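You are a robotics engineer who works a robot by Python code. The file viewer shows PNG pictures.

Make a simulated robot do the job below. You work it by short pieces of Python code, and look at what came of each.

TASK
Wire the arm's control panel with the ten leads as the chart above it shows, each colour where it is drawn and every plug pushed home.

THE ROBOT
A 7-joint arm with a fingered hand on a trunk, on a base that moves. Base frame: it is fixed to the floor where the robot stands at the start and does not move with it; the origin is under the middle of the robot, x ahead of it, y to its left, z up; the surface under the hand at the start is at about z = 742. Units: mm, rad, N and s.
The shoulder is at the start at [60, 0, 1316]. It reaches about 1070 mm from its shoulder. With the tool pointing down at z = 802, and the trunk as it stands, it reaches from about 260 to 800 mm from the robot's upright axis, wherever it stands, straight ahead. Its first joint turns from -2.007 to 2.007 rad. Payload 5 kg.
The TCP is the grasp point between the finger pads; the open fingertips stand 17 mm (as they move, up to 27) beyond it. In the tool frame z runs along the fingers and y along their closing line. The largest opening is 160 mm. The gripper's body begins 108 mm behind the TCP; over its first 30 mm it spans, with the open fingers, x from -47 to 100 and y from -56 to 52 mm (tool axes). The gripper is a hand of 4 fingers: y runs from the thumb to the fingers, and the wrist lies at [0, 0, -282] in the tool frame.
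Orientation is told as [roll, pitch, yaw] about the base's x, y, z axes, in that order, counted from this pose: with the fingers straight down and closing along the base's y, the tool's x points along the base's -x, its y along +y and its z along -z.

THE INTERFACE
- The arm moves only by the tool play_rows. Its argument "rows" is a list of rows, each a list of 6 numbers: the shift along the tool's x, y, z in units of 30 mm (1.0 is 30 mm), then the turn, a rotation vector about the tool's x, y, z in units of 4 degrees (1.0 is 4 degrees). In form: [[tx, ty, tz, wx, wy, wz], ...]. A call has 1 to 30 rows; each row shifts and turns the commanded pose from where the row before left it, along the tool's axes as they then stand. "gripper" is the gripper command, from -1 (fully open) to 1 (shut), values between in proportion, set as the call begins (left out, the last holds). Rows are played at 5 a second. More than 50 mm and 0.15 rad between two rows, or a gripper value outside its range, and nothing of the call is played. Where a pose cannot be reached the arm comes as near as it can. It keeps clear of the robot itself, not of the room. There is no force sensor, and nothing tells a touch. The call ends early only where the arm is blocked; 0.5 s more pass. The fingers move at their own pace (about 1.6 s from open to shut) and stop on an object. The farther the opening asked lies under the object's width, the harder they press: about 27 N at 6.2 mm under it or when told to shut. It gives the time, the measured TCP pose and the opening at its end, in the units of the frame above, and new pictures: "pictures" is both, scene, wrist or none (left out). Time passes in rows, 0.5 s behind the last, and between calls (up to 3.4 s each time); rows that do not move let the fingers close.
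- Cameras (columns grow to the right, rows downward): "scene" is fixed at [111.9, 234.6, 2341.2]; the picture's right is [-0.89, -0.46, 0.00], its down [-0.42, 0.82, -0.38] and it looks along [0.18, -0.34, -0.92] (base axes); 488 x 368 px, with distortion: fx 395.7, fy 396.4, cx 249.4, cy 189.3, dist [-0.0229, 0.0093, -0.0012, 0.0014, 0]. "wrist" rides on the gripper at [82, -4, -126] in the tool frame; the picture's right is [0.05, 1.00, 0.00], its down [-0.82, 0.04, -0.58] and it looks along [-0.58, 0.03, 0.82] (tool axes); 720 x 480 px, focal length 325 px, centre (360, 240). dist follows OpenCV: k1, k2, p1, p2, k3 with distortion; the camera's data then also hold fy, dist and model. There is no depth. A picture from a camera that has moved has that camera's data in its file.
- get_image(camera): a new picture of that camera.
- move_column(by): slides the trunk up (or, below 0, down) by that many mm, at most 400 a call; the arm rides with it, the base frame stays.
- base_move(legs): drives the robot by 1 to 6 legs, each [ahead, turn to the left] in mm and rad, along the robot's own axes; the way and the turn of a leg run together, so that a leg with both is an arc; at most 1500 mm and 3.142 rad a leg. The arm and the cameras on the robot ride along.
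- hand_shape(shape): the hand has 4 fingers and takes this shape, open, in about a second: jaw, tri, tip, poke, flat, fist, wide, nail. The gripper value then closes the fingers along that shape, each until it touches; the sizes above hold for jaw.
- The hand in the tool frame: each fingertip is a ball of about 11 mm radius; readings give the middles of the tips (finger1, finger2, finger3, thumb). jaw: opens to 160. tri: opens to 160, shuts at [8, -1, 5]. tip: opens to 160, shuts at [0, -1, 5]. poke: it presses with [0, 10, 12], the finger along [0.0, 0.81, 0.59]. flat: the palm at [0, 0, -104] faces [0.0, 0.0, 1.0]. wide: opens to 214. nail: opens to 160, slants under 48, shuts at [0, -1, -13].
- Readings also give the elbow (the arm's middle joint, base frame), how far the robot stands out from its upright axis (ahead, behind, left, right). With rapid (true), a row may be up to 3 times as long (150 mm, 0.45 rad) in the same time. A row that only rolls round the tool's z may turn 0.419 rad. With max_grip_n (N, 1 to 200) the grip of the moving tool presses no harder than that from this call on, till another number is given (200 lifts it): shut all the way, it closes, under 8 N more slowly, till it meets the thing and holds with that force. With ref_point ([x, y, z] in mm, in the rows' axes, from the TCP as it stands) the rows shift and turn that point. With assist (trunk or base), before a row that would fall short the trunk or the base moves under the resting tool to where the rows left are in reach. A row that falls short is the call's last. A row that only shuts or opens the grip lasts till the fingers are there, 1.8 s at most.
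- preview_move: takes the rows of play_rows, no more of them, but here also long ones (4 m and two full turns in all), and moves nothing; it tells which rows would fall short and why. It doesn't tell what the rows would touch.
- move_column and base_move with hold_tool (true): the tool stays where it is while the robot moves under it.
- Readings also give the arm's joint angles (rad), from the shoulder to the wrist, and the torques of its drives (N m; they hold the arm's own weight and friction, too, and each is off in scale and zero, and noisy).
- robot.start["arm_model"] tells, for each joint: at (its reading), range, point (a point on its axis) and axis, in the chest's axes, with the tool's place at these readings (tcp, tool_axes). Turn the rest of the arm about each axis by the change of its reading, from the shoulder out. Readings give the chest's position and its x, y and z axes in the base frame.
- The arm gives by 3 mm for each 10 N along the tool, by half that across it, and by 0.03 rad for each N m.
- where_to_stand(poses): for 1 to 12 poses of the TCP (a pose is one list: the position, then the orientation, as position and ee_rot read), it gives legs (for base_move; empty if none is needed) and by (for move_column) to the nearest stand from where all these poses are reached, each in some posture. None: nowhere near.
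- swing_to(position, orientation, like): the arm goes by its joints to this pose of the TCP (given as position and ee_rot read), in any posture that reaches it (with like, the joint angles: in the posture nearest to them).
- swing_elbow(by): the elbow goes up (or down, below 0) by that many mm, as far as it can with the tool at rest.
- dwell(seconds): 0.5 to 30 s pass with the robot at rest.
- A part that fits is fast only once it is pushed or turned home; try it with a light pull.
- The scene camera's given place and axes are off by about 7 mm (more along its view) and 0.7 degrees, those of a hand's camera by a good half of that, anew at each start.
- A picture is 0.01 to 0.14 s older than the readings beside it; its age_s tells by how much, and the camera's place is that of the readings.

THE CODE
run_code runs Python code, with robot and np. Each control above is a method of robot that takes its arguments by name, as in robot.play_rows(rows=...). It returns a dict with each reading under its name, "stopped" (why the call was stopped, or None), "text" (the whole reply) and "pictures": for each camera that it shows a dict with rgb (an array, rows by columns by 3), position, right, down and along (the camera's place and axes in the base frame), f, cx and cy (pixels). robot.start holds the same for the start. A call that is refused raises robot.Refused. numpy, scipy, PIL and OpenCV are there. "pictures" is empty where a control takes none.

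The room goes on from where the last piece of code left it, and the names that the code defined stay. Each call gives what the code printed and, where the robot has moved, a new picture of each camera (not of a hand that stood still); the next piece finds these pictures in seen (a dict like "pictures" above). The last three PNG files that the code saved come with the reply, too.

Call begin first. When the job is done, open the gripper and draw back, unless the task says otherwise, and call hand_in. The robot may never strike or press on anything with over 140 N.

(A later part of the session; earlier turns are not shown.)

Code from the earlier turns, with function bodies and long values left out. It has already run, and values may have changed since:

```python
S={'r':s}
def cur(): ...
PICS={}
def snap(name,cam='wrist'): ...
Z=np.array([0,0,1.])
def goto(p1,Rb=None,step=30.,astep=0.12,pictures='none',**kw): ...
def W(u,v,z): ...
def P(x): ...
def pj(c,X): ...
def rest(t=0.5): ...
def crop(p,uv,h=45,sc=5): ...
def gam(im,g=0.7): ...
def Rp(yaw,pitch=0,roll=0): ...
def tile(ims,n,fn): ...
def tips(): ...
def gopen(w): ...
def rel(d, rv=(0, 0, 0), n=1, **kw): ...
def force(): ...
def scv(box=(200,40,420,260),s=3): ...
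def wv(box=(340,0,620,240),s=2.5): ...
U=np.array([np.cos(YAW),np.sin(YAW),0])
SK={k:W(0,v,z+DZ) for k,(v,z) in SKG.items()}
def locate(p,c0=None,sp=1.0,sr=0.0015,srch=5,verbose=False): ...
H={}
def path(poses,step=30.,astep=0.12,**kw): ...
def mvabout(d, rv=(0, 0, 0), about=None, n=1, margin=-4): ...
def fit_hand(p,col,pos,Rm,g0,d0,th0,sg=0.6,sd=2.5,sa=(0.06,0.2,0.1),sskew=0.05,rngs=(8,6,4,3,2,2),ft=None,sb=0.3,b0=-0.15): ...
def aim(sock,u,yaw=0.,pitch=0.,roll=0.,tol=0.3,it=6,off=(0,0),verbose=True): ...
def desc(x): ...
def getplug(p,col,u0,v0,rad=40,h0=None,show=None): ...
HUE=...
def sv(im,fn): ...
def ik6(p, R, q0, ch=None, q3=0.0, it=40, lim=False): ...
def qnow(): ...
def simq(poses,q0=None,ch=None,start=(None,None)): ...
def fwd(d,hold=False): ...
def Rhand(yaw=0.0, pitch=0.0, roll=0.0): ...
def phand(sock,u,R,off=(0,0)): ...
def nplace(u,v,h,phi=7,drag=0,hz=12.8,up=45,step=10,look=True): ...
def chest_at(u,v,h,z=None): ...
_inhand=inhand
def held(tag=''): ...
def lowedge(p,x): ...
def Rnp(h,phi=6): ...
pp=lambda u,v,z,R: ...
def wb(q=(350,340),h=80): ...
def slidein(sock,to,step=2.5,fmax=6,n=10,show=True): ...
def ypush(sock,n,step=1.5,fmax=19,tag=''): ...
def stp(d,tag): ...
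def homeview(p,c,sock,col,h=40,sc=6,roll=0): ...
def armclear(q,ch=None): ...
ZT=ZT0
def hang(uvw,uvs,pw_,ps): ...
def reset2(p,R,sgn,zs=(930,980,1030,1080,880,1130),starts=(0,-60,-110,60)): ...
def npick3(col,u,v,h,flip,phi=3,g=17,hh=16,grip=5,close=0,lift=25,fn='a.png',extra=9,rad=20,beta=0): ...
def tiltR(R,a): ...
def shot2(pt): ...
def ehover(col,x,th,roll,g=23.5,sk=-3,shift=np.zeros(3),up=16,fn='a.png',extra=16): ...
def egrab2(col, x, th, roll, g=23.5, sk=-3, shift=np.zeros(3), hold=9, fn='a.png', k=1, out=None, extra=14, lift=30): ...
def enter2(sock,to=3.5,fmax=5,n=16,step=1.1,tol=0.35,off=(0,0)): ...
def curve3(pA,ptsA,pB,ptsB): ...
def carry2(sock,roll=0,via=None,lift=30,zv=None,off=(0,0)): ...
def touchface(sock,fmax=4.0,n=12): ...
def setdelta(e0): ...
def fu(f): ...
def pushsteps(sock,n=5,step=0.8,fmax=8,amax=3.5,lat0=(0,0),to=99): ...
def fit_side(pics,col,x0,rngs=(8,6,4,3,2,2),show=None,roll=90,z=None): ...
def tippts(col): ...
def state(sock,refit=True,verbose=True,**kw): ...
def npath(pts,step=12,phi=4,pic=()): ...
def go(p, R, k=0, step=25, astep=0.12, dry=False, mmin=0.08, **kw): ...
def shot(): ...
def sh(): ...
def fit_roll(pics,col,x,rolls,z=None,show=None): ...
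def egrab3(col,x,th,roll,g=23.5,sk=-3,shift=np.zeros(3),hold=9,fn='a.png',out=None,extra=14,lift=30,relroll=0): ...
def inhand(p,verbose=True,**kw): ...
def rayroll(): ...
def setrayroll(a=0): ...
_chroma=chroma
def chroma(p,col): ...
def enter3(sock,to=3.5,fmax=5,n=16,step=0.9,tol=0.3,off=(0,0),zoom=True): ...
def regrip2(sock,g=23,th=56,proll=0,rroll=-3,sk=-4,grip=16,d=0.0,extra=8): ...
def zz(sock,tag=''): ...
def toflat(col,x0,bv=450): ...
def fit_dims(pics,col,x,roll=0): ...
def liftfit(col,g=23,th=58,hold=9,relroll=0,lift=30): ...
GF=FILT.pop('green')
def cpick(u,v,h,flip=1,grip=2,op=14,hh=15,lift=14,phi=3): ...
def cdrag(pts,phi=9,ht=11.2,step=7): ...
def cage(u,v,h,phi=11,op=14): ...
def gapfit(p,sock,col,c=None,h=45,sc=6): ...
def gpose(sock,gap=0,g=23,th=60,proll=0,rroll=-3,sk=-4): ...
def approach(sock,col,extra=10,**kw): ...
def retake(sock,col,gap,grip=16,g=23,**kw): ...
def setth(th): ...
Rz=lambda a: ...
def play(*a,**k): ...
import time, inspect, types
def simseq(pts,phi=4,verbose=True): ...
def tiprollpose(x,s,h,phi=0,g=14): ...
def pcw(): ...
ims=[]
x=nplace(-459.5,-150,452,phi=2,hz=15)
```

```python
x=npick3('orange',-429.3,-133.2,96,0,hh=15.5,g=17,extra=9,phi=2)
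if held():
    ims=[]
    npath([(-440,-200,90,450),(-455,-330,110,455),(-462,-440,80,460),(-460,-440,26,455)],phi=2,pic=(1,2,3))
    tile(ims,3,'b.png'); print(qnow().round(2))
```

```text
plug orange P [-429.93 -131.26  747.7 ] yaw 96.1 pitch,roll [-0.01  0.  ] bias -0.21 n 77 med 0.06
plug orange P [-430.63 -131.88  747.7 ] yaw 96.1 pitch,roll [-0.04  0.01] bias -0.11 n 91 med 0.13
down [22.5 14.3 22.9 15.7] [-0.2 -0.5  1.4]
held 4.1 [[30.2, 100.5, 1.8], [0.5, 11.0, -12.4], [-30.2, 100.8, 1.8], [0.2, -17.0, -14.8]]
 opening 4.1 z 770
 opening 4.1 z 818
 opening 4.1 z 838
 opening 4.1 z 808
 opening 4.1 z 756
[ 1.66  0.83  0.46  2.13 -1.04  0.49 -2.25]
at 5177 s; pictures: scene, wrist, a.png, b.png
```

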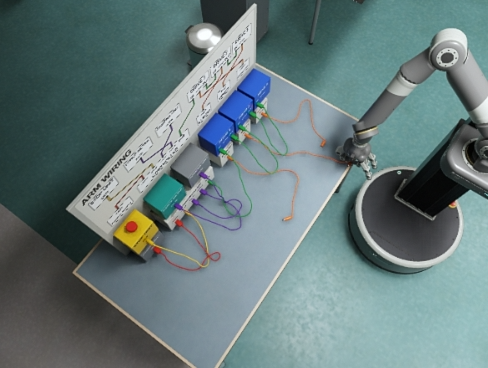

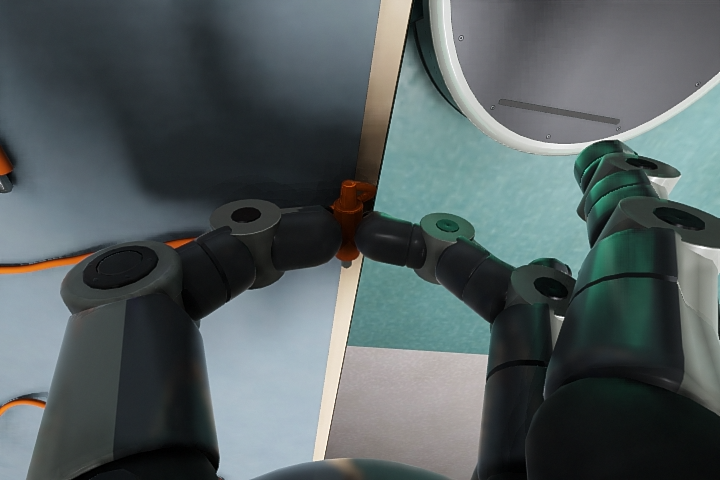

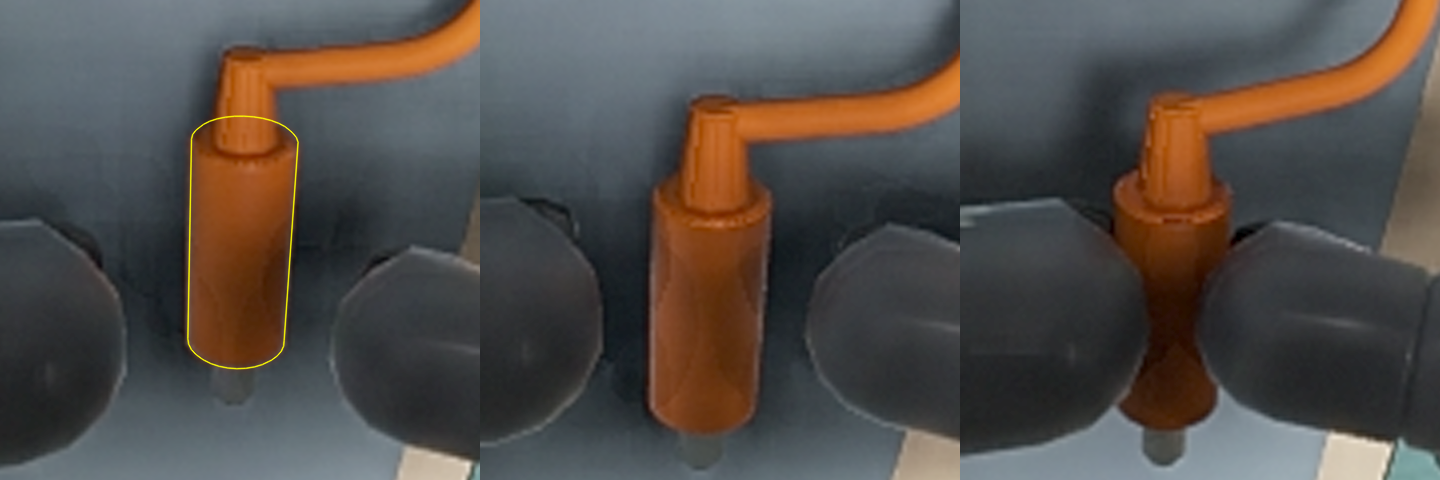

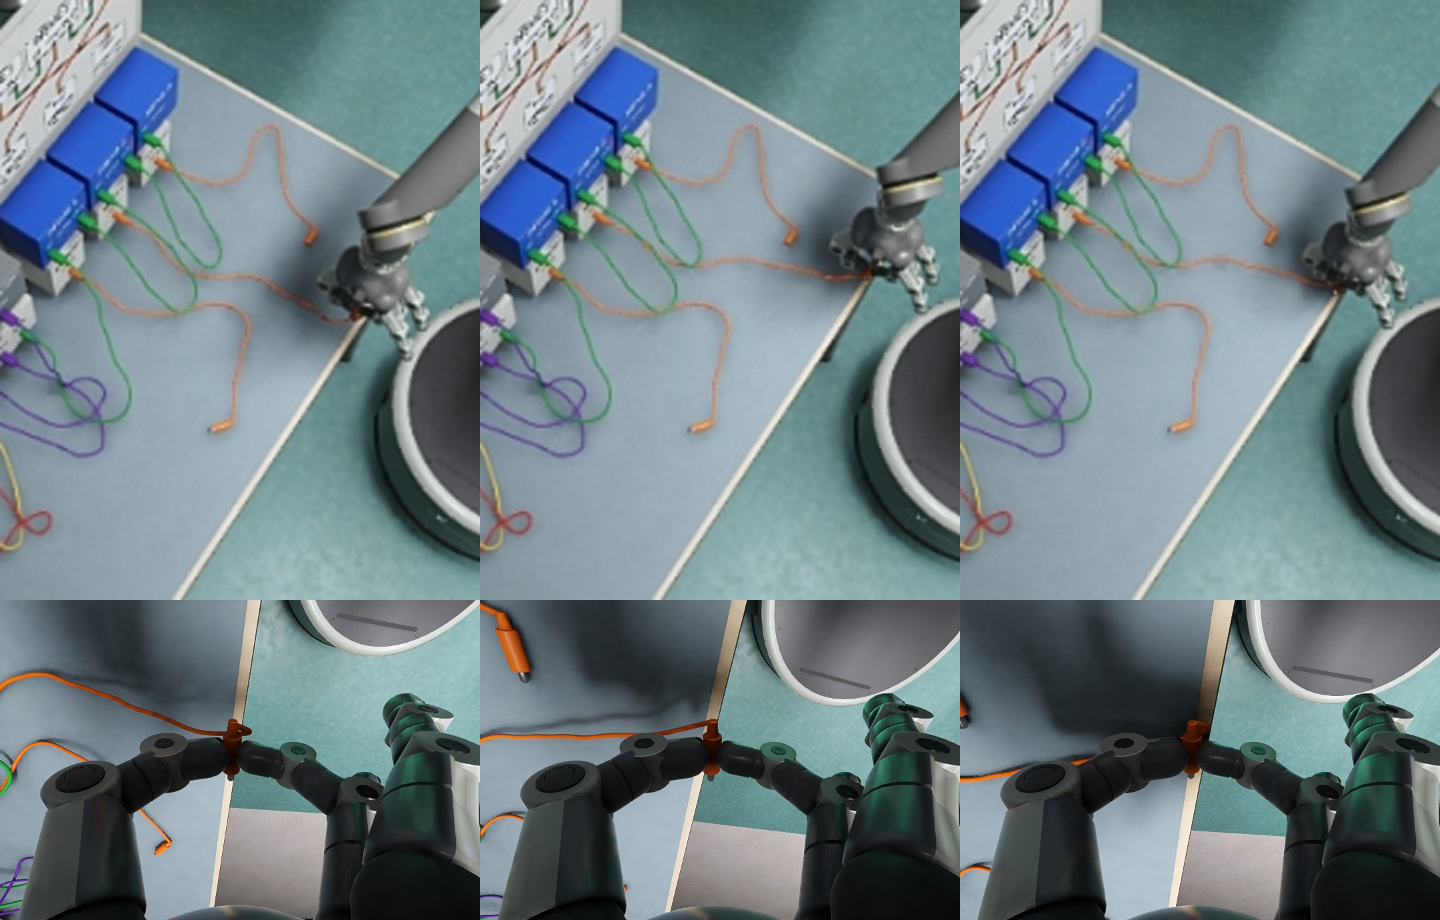

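```python
ims=[]
npath([(-470,-420,30,452),(-470,-395,24,450),(-461,-385,22,450)],phi=2,pic=(0,1,2))
tile(ims,3,'b.png')
```

```text
opening 4.1 z 758
 opening 4.1 z 753
 opening 3.7 z 750
at 5180 s; pictures: scene, wrist, b.png
```

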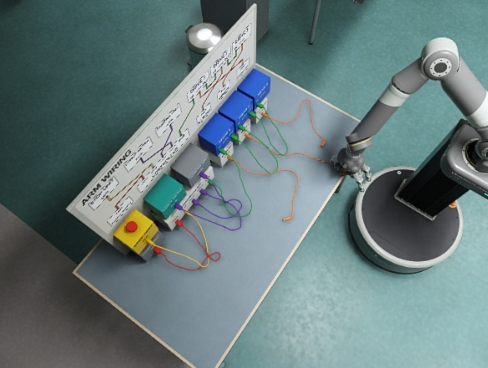

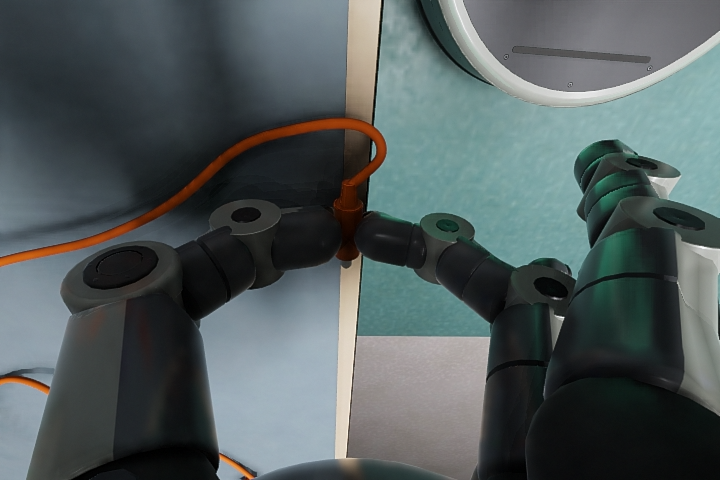

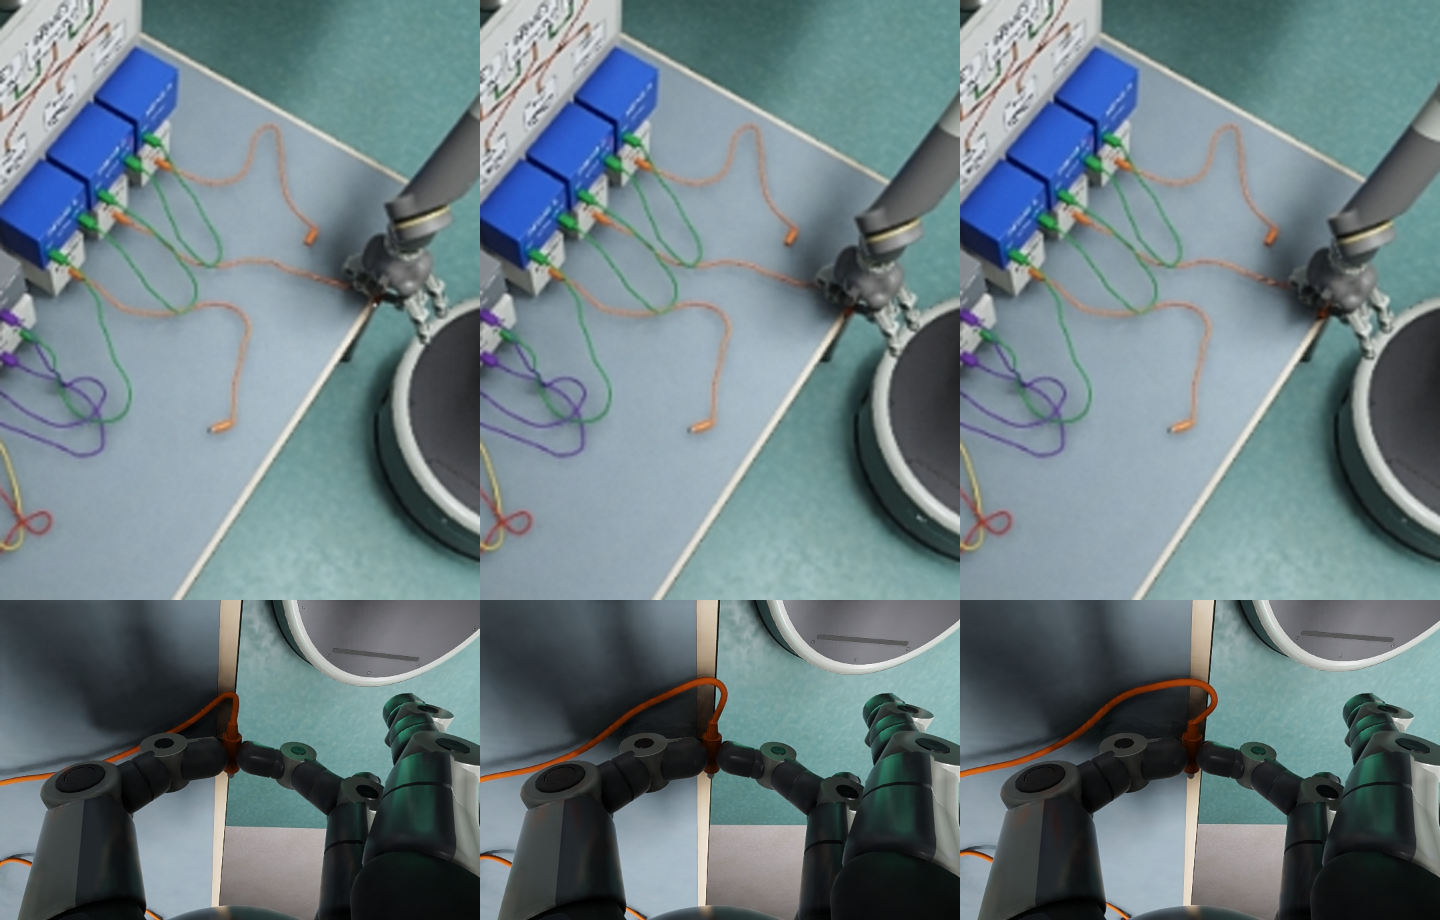

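```python
Rq=Rnp(452,2); goto(pp(-461,-385,16,Rq),Rq,3); t0=force()[1]; print((tips()[:,2]-ZT).round(1),P(pcw()).round(1))
ims=[]
for w in (9,14,19):
    play([[0]*6]*2,gripper=gopen(w)); ims.append(gam(crop(snap('e3'),(350,195),85,3))); print(S['r']['fingertips'][1],S['r']['fingertips'][3])
tile(ims,3,'a.png')
```

```text
[ 4.2 14.1  4.5 16. ] [-458.5 -385.9  756.8]
[-0.7, 14.2, -10.3] [0.5, -17.8, -14.1]
[-0.1, 17.6, -10.7] [-0.1, -19.5, -14.1]
[0.0, 19.3, -10.6] [0.3, -22.4, -13.9]
at 5184 s; pictures: scene, wrist, a.png
```

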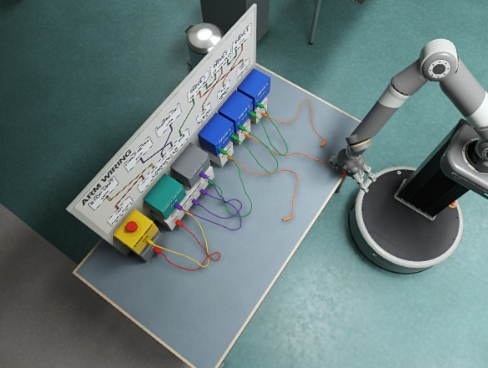

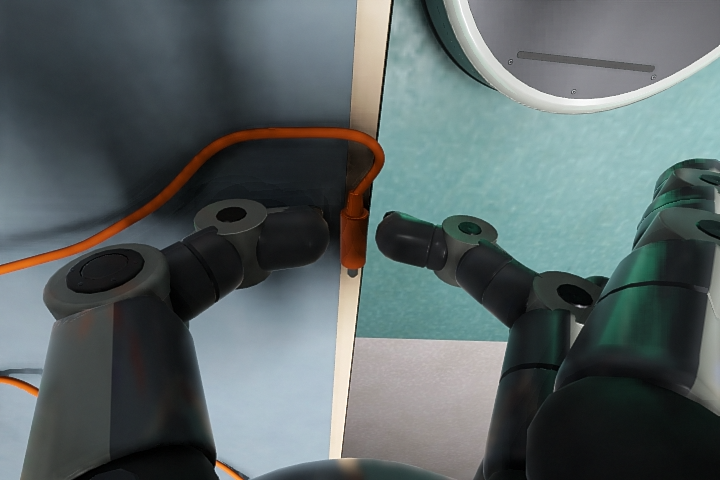

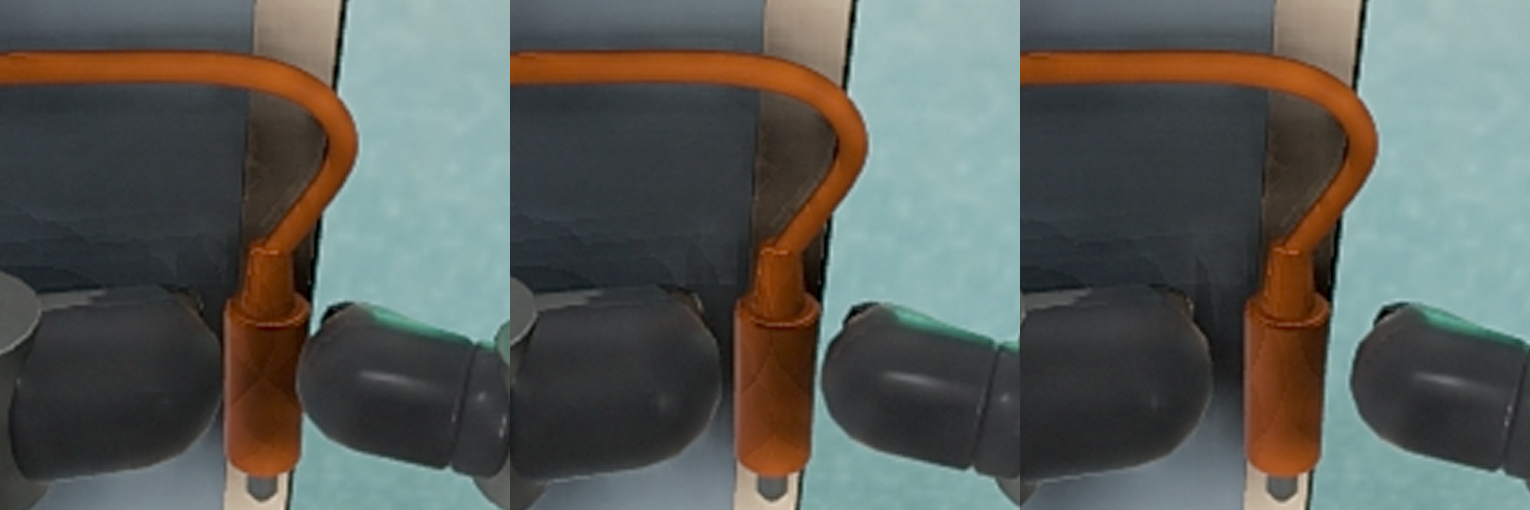

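```python
play([[0]*6]*2,gripper=gopen(26)); goto(cur()[0]+Z*45,cur()[1],10); rest(); p=snap('pl'); x=getplug(p,'orange',-462,-368,30,92); print(desc(x))
x,de=toflat('orange',x,bv=430)
```

```text
plug orange P [-464.07 -364.86  747.7 ] yaw 92.5 pitch,roll [-0.02  0.  ] bias -0.4 n 78 med 0.11
(-464.1,-364.9) h92.5
base [-868.36 -795.54] 89.3 None []
swung 980 (np.float64(148.0), array([-465., -550.,  901.]), array([-373., -392.,  980.]))
pos [77.4, -607.7, 978.0] rot [0.445, 0.978, -1.335] open 160.2 q [1.288, 0.475, 0.017, 2.344, -1.044, -1.086, 1.944] t 5198.5
plug orange P [-464.35 -363.09  747.7 ] yaw 92.2 pitch,roll [-0. -0.] bias 1.89 n 52 med 0.1
plug orange P [-464.93 -361.84  747.7 ] yaw 92.0 pitch,roll [ 0. -0.] bias 1.67 n 76 med 0.17
edge [-469.4 -469.5 -469.4 -469.3 -469.3] axis at pinch [-464.1 -385.3  747.7] from edge 5.3
at 5206 s; pictures: scene, wrist, a.png
```

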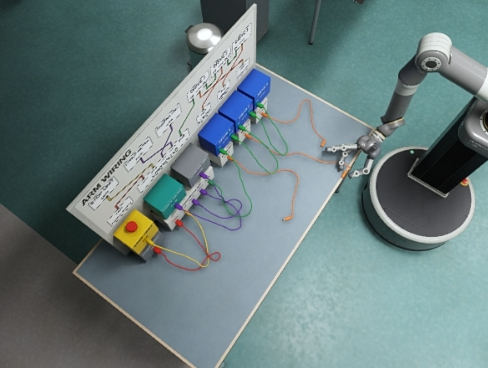

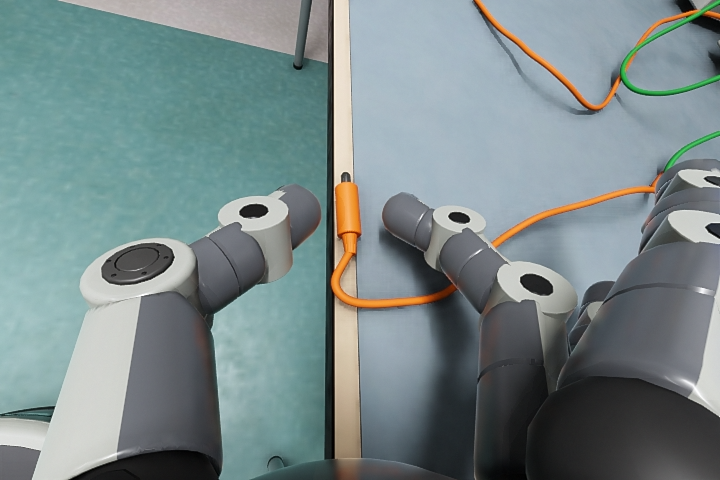

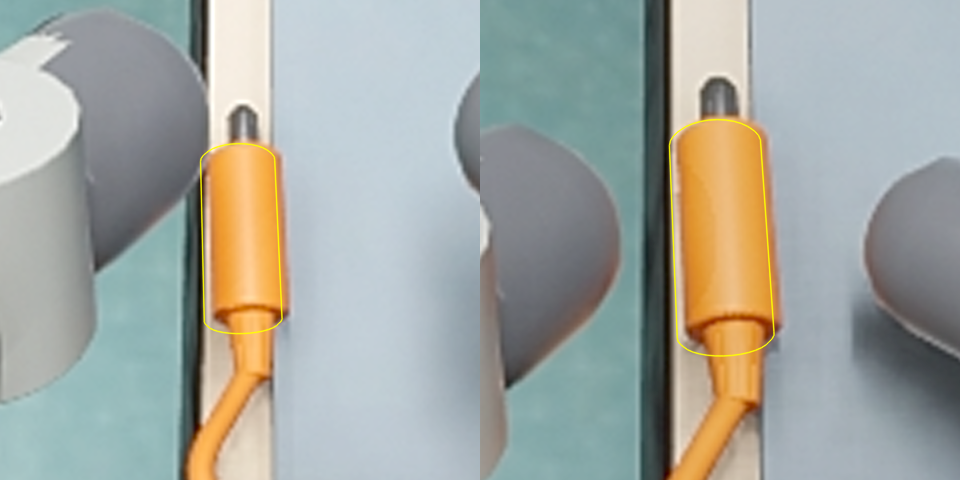

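```python
x[:3]+=U*1.0+0.3*Rp(x[3])[:,0]
try: egrab2('orange',x,58,-12,g=24,sk=-2,shift=-U*0,extra=14,hold=9)
except RuntimeError as e: print(e)
```

```text
tips [73.4 12.2 23.1  1.5] [ 0.5  0.7 -2.6] drop 1.7
5.2 [0.5, 14.4, 6.9] [-1.1, -17.0, 3.7] [12.8  5.3] [1.9 0.3 0.5]
bad pinch
at 5213 s; pictures: scene, wrist, a.png
```

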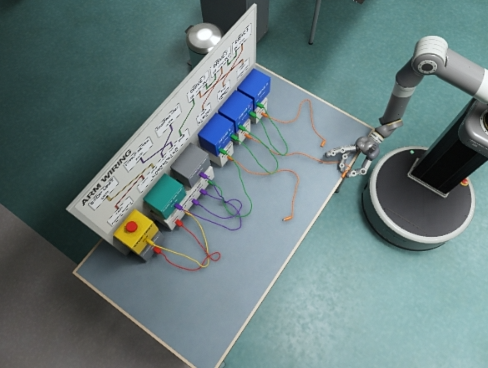

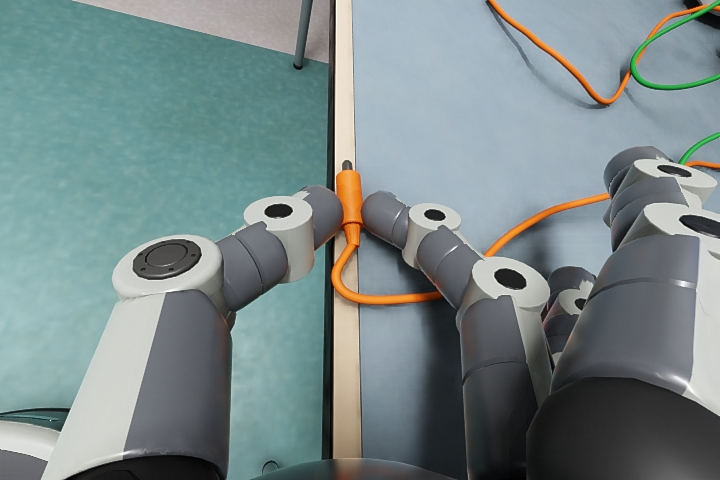

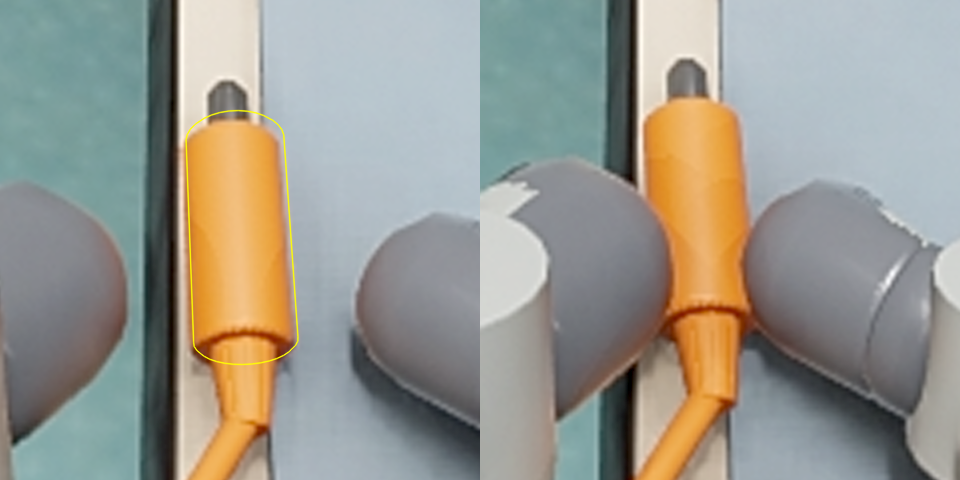

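```python
H['kw']={}
liftfit('orange',g=24)
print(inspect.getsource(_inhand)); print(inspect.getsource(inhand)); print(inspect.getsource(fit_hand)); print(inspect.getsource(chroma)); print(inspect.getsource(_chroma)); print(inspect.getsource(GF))
```

```text
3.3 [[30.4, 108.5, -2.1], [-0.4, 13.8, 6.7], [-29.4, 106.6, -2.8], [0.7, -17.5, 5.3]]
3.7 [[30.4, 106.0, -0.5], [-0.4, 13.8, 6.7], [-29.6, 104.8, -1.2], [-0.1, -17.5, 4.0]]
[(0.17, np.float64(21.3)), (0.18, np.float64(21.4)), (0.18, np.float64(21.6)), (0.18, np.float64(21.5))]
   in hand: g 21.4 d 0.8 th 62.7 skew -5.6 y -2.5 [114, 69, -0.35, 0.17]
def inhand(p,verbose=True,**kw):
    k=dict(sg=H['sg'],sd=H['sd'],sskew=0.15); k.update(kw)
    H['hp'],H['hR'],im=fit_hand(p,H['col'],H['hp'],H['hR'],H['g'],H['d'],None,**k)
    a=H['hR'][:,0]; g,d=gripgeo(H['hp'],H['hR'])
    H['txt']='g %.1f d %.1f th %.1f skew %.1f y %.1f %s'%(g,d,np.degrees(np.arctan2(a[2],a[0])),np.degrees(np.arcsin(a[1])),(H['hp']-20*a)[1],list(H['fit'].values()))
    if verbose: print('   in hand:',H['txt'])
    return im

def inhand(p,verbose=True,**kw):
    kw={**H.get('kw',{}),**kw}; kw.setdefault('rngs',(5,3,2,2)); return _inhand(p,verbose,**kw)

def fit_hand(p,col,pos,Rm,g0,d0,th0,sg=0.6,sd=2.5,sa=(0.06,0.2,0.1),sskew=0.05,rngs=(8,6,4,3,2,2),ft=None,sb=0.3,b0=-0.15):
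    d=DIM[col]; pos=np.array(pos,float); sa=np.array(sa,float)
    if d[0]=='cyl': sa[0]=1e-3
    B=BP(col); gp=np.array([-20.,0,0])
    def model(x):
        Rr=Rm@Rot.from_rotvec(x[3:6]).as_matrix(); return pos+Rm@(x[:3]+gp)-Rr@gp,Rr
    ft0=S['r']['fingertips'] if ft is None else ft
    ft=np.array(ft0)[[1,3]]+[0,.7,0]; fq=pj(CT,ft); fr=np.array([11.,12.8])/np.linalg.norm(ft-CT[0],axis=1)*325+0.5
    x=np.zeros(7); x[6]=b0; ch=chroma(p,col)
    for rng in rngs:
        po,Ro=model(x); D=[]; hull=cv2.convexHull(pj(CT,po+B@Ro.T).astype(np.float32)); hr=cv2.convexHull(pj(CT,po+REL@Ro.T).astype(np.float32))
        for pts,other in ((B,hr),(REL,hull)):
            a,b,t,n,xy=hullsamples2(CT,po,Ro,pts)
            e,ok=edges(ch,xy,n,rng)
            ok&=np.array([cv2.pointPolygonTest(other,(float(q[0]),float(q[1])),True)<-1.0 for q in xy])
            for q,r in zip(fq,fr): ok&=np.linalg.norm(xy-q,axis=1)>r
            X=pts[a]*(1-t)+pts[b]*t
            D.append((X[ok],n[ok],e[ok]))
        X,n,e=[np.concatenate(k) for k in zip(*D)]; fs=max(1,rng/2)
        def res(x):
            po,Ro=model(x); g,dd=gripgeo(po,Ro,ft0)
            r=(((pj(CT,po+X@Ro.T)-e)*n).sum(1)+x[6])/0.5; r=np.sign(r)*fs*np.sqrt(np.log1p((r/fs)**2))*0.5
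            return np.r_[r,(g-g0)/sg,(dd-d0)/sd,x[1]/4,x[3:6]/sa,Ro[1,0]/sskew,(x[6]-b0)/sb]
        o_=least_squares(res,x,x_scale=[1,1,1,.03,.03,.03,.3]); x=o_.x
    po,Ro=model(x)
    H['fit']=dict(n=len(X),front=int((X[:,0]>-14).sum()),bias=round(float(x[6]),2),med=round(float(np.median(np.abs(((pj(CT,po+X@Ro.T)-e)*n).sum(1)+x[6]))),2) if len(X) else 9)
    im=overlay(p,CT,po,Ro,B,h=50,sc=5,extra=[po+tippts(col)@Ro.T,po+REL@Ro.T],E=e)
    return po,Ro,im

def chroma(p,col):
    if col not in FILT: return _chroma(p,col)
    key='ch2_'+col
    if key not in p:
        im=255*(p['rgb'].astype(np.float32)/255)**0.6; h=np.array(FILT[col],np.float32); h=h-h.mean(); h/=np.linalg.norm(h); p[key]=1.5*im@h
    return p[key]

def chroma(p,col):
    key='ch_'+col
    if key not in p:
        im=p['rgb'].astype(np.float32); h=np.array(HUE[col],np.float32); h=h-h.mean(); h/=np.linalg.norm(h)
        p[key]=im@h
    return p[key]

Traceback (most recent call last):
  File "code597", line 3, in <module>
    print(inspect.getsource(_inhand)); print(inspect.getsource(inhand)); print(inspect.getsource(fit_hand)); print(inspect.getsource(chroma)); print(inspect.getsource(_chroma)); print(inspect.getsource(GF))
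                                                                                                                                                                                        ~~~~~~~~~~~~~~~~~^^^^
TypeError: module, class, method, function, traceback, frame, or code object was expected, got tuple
at 5215 s; pictures: scene, wrist, a.png
```

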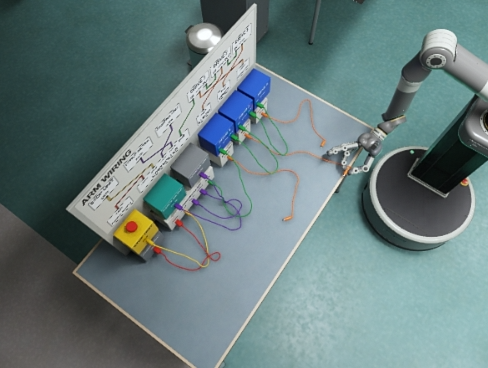

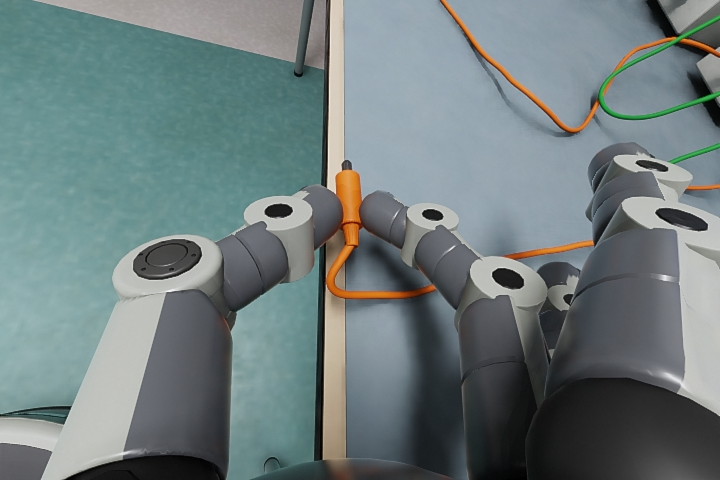

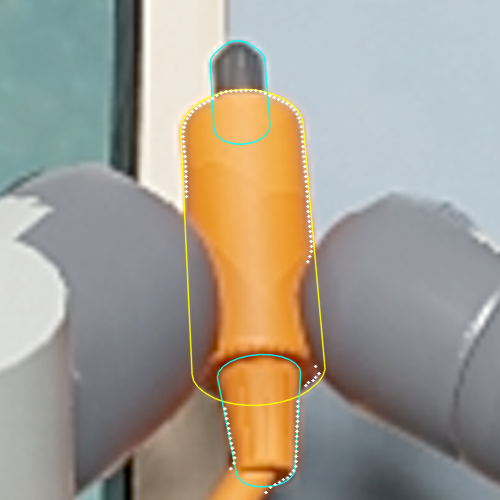

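```python
print(GF,HUE['orange'])
rel(Z*50+U*20,n=6); setrayroll(0)
go(W(-385,-400,900),Rhand(yaw=60),step=15,astep=0.08); rest(); p=snap('h1'); i1=inhand(p)
go(W(-280,-430,980),Rhand(yaw=10),step=15,astep=0.08); rest(); p=snap('h1'); i2=inhand(p); setrayroll(0)
tile([i1,i2],2,'a.png'); print(qnow().round(2),S['r']['opening'])
sock='d3m'
for bv in (-650,-580,-520,-460):
    ch=chest_at(-862,bv,89.3)
    q0,e=ik6(*cur(),qnow(),ch,q3=0,it=80)
    Rq=Rhand(roll=-65); ps=[(W(-230,-410,960),Rhand(roll=-30)),(W(-200,-410,950),Rq),(phand(sock,9,Rq),Rq)]
    print(bv,q0.round(2),simq(ps,q0=q0,ch=ch))
```

```text
(-68, 110, -42) (1.0, 0.42, 0.08)
ray roll 3.3 -> -0.0
   in hand: g 21.6 d 0.7 th 63.6 skew -5.6 y -2.5 [109, 70, -0.38, 0.12]
   in hand: g 21.5 d 0.7 th 63.2 skew -5.4 y -2.4 [113, 70, -0.32, 0.08]
ray roll -0.1 -> -0.0
[ 0.99  0.59  0.15  2.16  1.04 -0.99  1.53] 4.0
-650 [ 1.17  0.49  0.    2.4   0.6  -1.01  1.82] {'q': array([ 1.07,  1.26,  0.  ,  1.22,  1.49, -1.27,  0.24]), 'margin': np.float64(0.2), 'q6min': np.float64(1.01), 'err': np.float64(0.0)}
-580 [ 1.37  0.47  0.    2.46  0.38 -1.04  1.89] {'q': array([ 1.17,  1.2 ,  0.  ,  1.36,  1.35, -1.26,  0.34]), 'margin': np.float64(0.14), 'q6min': np.float64(1.03), 'err': np.float64(0.0)}
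-520 [ 1.55  0.46  0.    2.47  0.17 -1.05  1.94] {'q': array([ 1.26,  1.16,  0.  ,  1.45,  1.23, -1.25,  0.42]), 'margin': np.float64(0.11), 'q6min': np.float64(1.05), 'err': np.float64(0.0)}
-460 [ 1.73  0.47  0.    2.46 -0.03 -1.05  1.99] {'q': array([ 1.36,  1.14,  0.  ,  1.51,  1.11, -1.24,  0.49]), 'margin': np.float64(0.11), 'q6min': np.float64(1.05), 'err': np.float64(0.0)}
at 5224 s; pictures: scene, wrist, a.png
```

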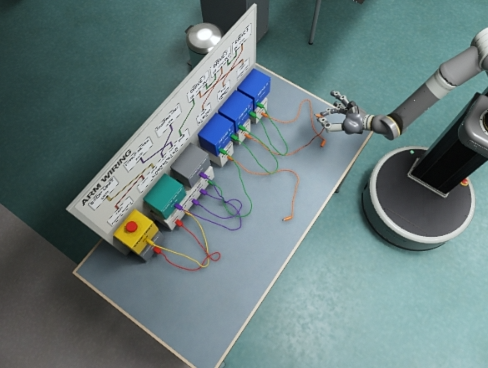

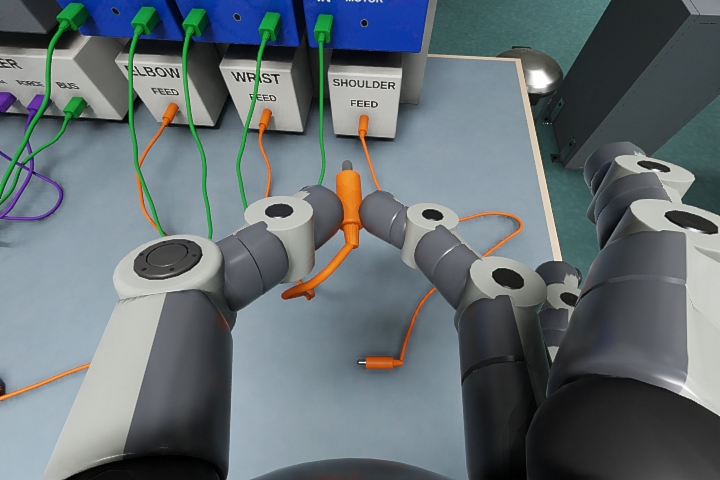

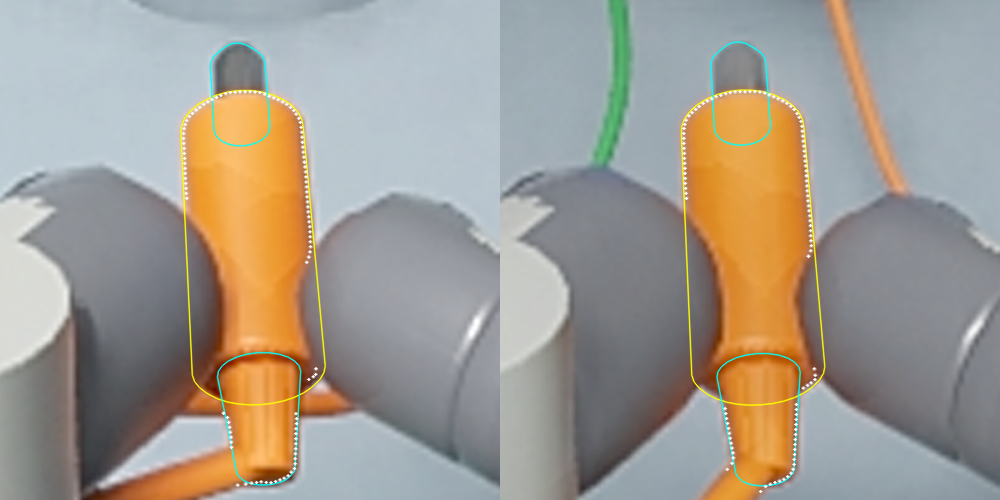

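```python
go(W(-215,-420,970),Rhand(yaw=0),step=15,astep=0.08)
fwd(235,hold=True)
go(W(-200,-420,960),Rhand(roll=-65),step=15,astep=0.08); rest(); p=snap('h1'); i1=inhand(p)
c,k=locate(p); print(k,qnow().round(2),S['r']['opening']); sv(i1,'a.png'); sv(scv((215,70,375,215),6),'b.png')
```

```text
base [-857.81 -560.84] 88.7 None []
   in hand: g 21.2 d 0.6 th 64.8 skew -4.7 y -2.5 [111, 68, -0.04, 0.19]
13 [ 0.85  0.9  -0.26  2.02  1.42 -1.34  0.77] 4.2
at 5235 s; pictures: scene, wrist, a.png, b.png
```

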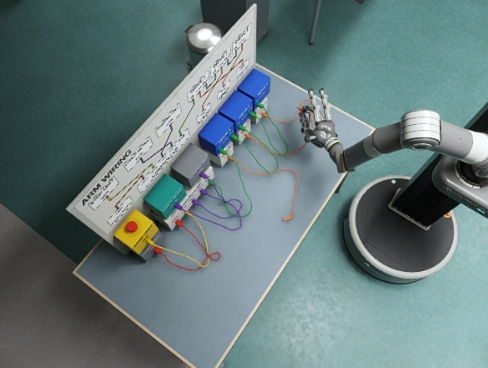

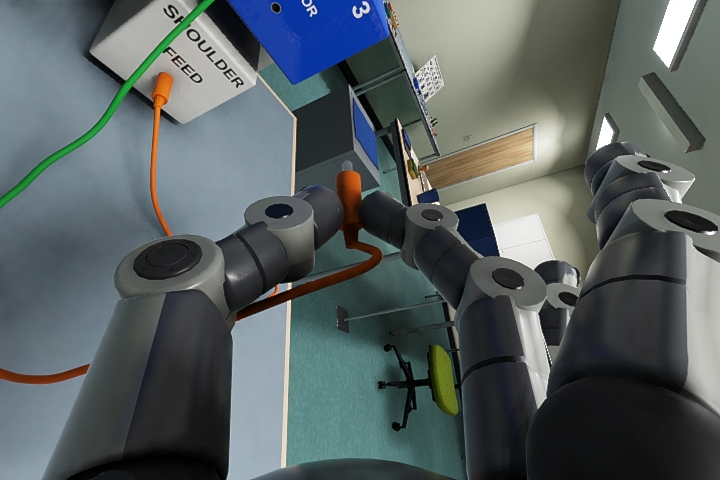

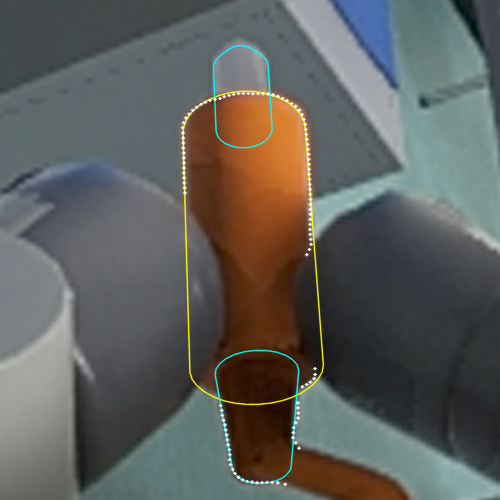

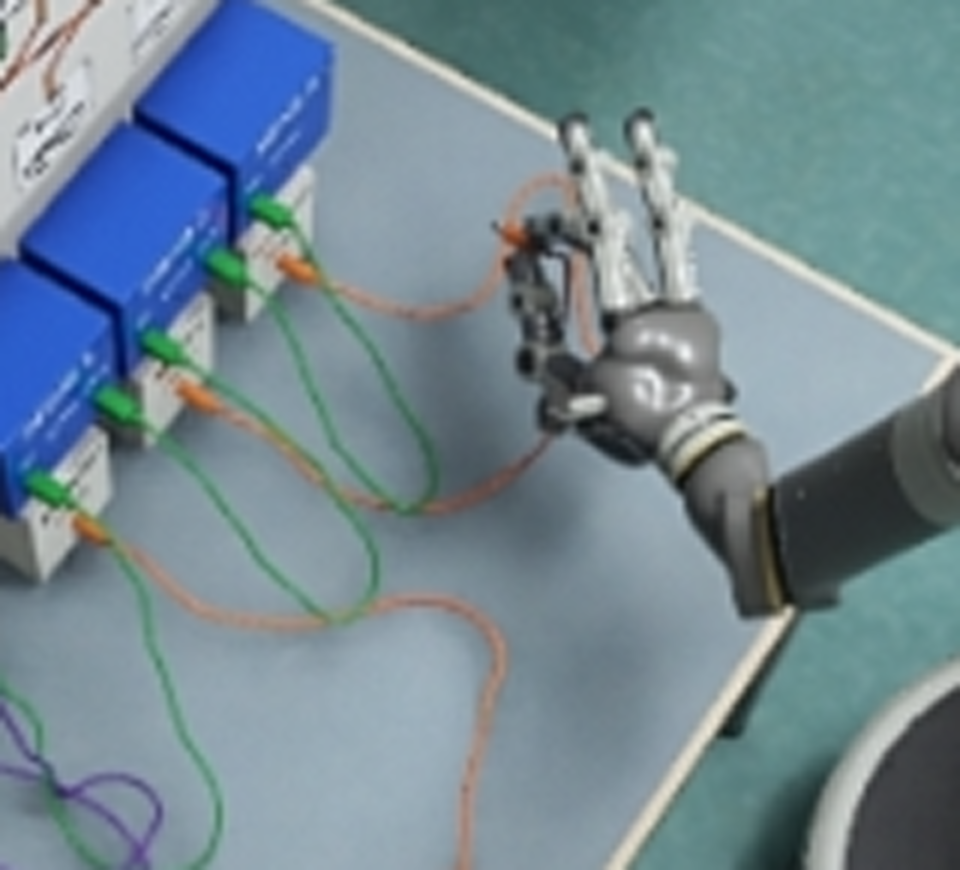

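```python
H['kw']=dict(sa=(0.004,0.05,0.1)); setrayroll(0)
Rq=Rhand(roll=-65); t0=force()[1]
path([(phand(sock,-110,Rq,(-25,25)),Rq),(phand(sock,-60,Rq,(-20,15)),Rq)],step=12); rest(); sv(wv((0,0,720,480),1.3),'b.png'); im1=state(sock)
path([(phand(sock,-22,Rq,(-5,9)),Rq)],step=8); rest(); im2=state(sock); tile([im1,im2],2,'a.png'); print(qnow().round(2))
```

```text
ray roll -0.4 -> -0.0
tip [-61.64 -19.58  14.32] roll,up,left [-65.   -0.1   0.1] idle -82.9 k 22 | g 21.1 d 0.5 th 64.7 skew -4.7 y -2.5 [90, 68, -0.05, 0.19]
tip [-22.31  -4.16  10.35] roll,up,left [-65.4   0.5   0.8] idle -43.8 k 27 | g 21.0 d -0.1 th 64.2 skew -4.5 y -2.4 [101, 70, 0.19, 0.28]
[ 1.01  1.14 -0.25  1.54  1.32 -1.14  0.52]
at 5241 s; pictures: scene, wrist, b.png, a.png
```

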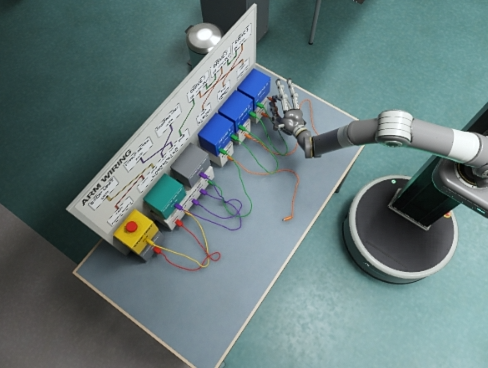

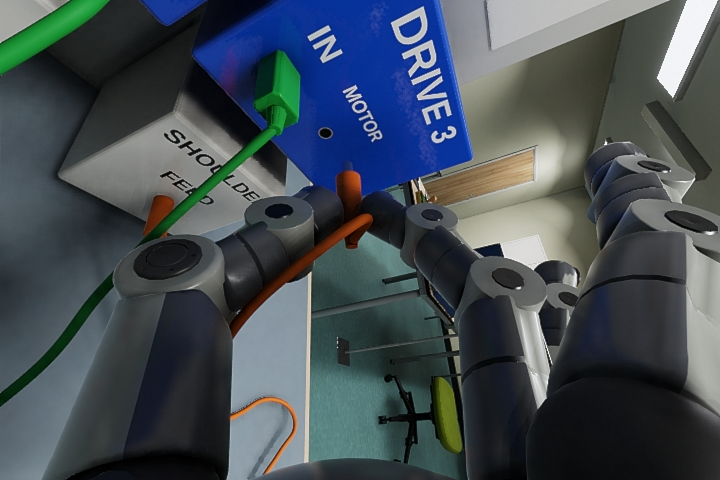

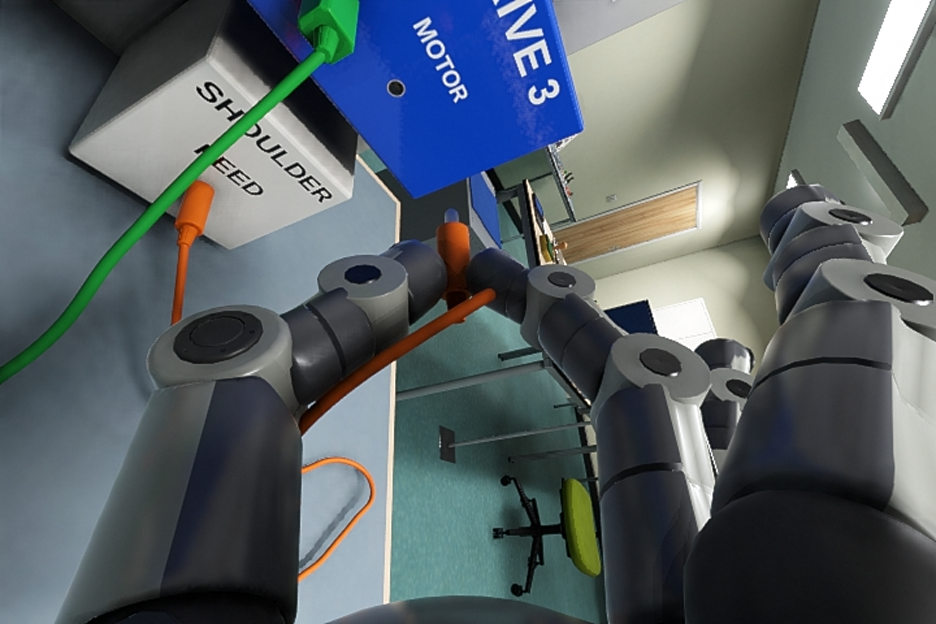

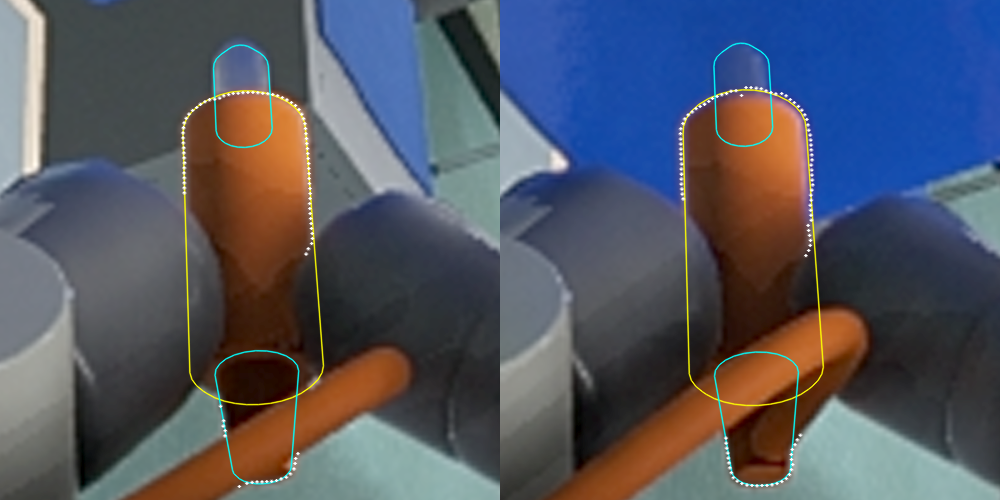

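```python
H['kw']=dict(sa=(0.004,0.004,0.02))
im=aim(sock,-5,roll=-65,off=(0,9),tol=0.8,it=4)
im2=touchface(sock,fmax=3); tile([im,im2],2,'a.png')
```

```text
tip [-22.32  -4.16  10.35] roll,up,left [-65.4   0.5   0.8] idle -43.8 k 27 | g 21.0 d -0.1 th 64.2 skew -4.5 y -2.4 [99, 70, 0.19, 0.29]
tip [-4.93  0.08  8.71] roll,up,left [-65.4   0.9   0.5] idle -26.8 k 25 | g 21.3 d 0.1 th 64.2 skew -4.1 y -2.5 [95, 69, 0.07, 0.44]
 dep -0.4 e [-3.4 -0.1  9. ] ang [-65.4   0.6   0.6] idle -25 F [ 1.2  0.1 -0.8] | g 21.1 d 0.5 th 64.2 skew -4.4 y -2.5 [90, 7 0.43
 dep -0.6 e [-3.7  0.2  8.9] ang [-65.4   0.5   0.7] idle -25 F [-1.8 -0.4  0.2] | g 21.0 d 0.3 th 64.2 skew -4.5 y -2.4 [80, 6 0.22
 dep 0.2 e [-3.   0.2  9.3] ang [-65.4   1.4   0.3] idle -23 F [-3.8 -0.   0.1] | g 20.7 d 0.6 th 64.1 skew -3.5 y -2.2 [83, 6 0.43
at 5244 s; pictures: scene, wrist, a.png
```

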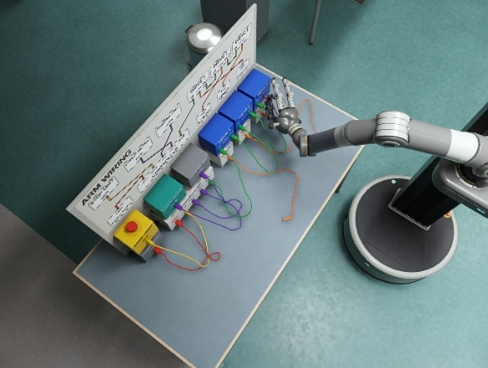

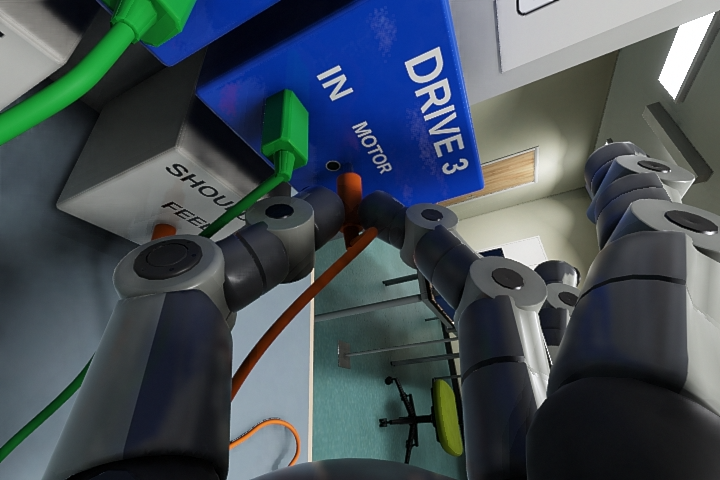

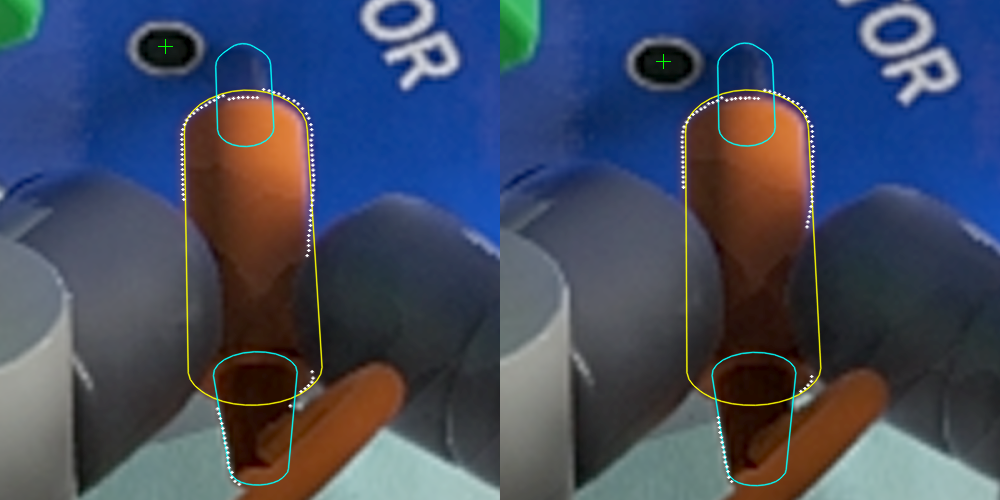

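```python
setdelta(-3.0); mvabout([-6,0,0],margin=-3); im=aim(sock,-3.0,roll=-65); sv(im,'b.png'); sv(gam(crop(PICS['st'],pj(H['c'],SK[sock])+[0,18],36,12),0.6),'a.png')
```

```text
along ray 4.4 -> g 23.7 d 3.9
tip [-5.17 -2.25  7.41] roll,up,left [-65.4   1.    0.6] idle -22.2 k 26 | g 23.0 d 3.9 th 64.2 skew -4.0 y -2.5 [73, 62, 0.17, 0.16]
tip [-2.77 -0.85  0.02] roll,up,left [-65.4   0.8   0.7] idle -24.8 k 25 | g 22.3 d 3.8 th 64.1 skew -4.2 y -2.7 [85, 62, 0.42, 0.25]
tip [-3.29 -0.7   0.15] roll,up,left [-65.4   0.8   0.7] idle -26.0 k 25 | g 22.3 d 3.8 th 64.0 skew -4.3 y -2.6 [86, 62, 0.45, 0.25]
tip [-3.47  0.   -0.12] roll,up,left [-65.4   0.9   0.7] idle -26.1 k 25 | g 22.3 d 3.8 th 64.0 skew -4.1 y -2.7 [84, 62, 0.45, 0.21]
at 5246 s; pictures: scene, wrist, b.png, a.png
```

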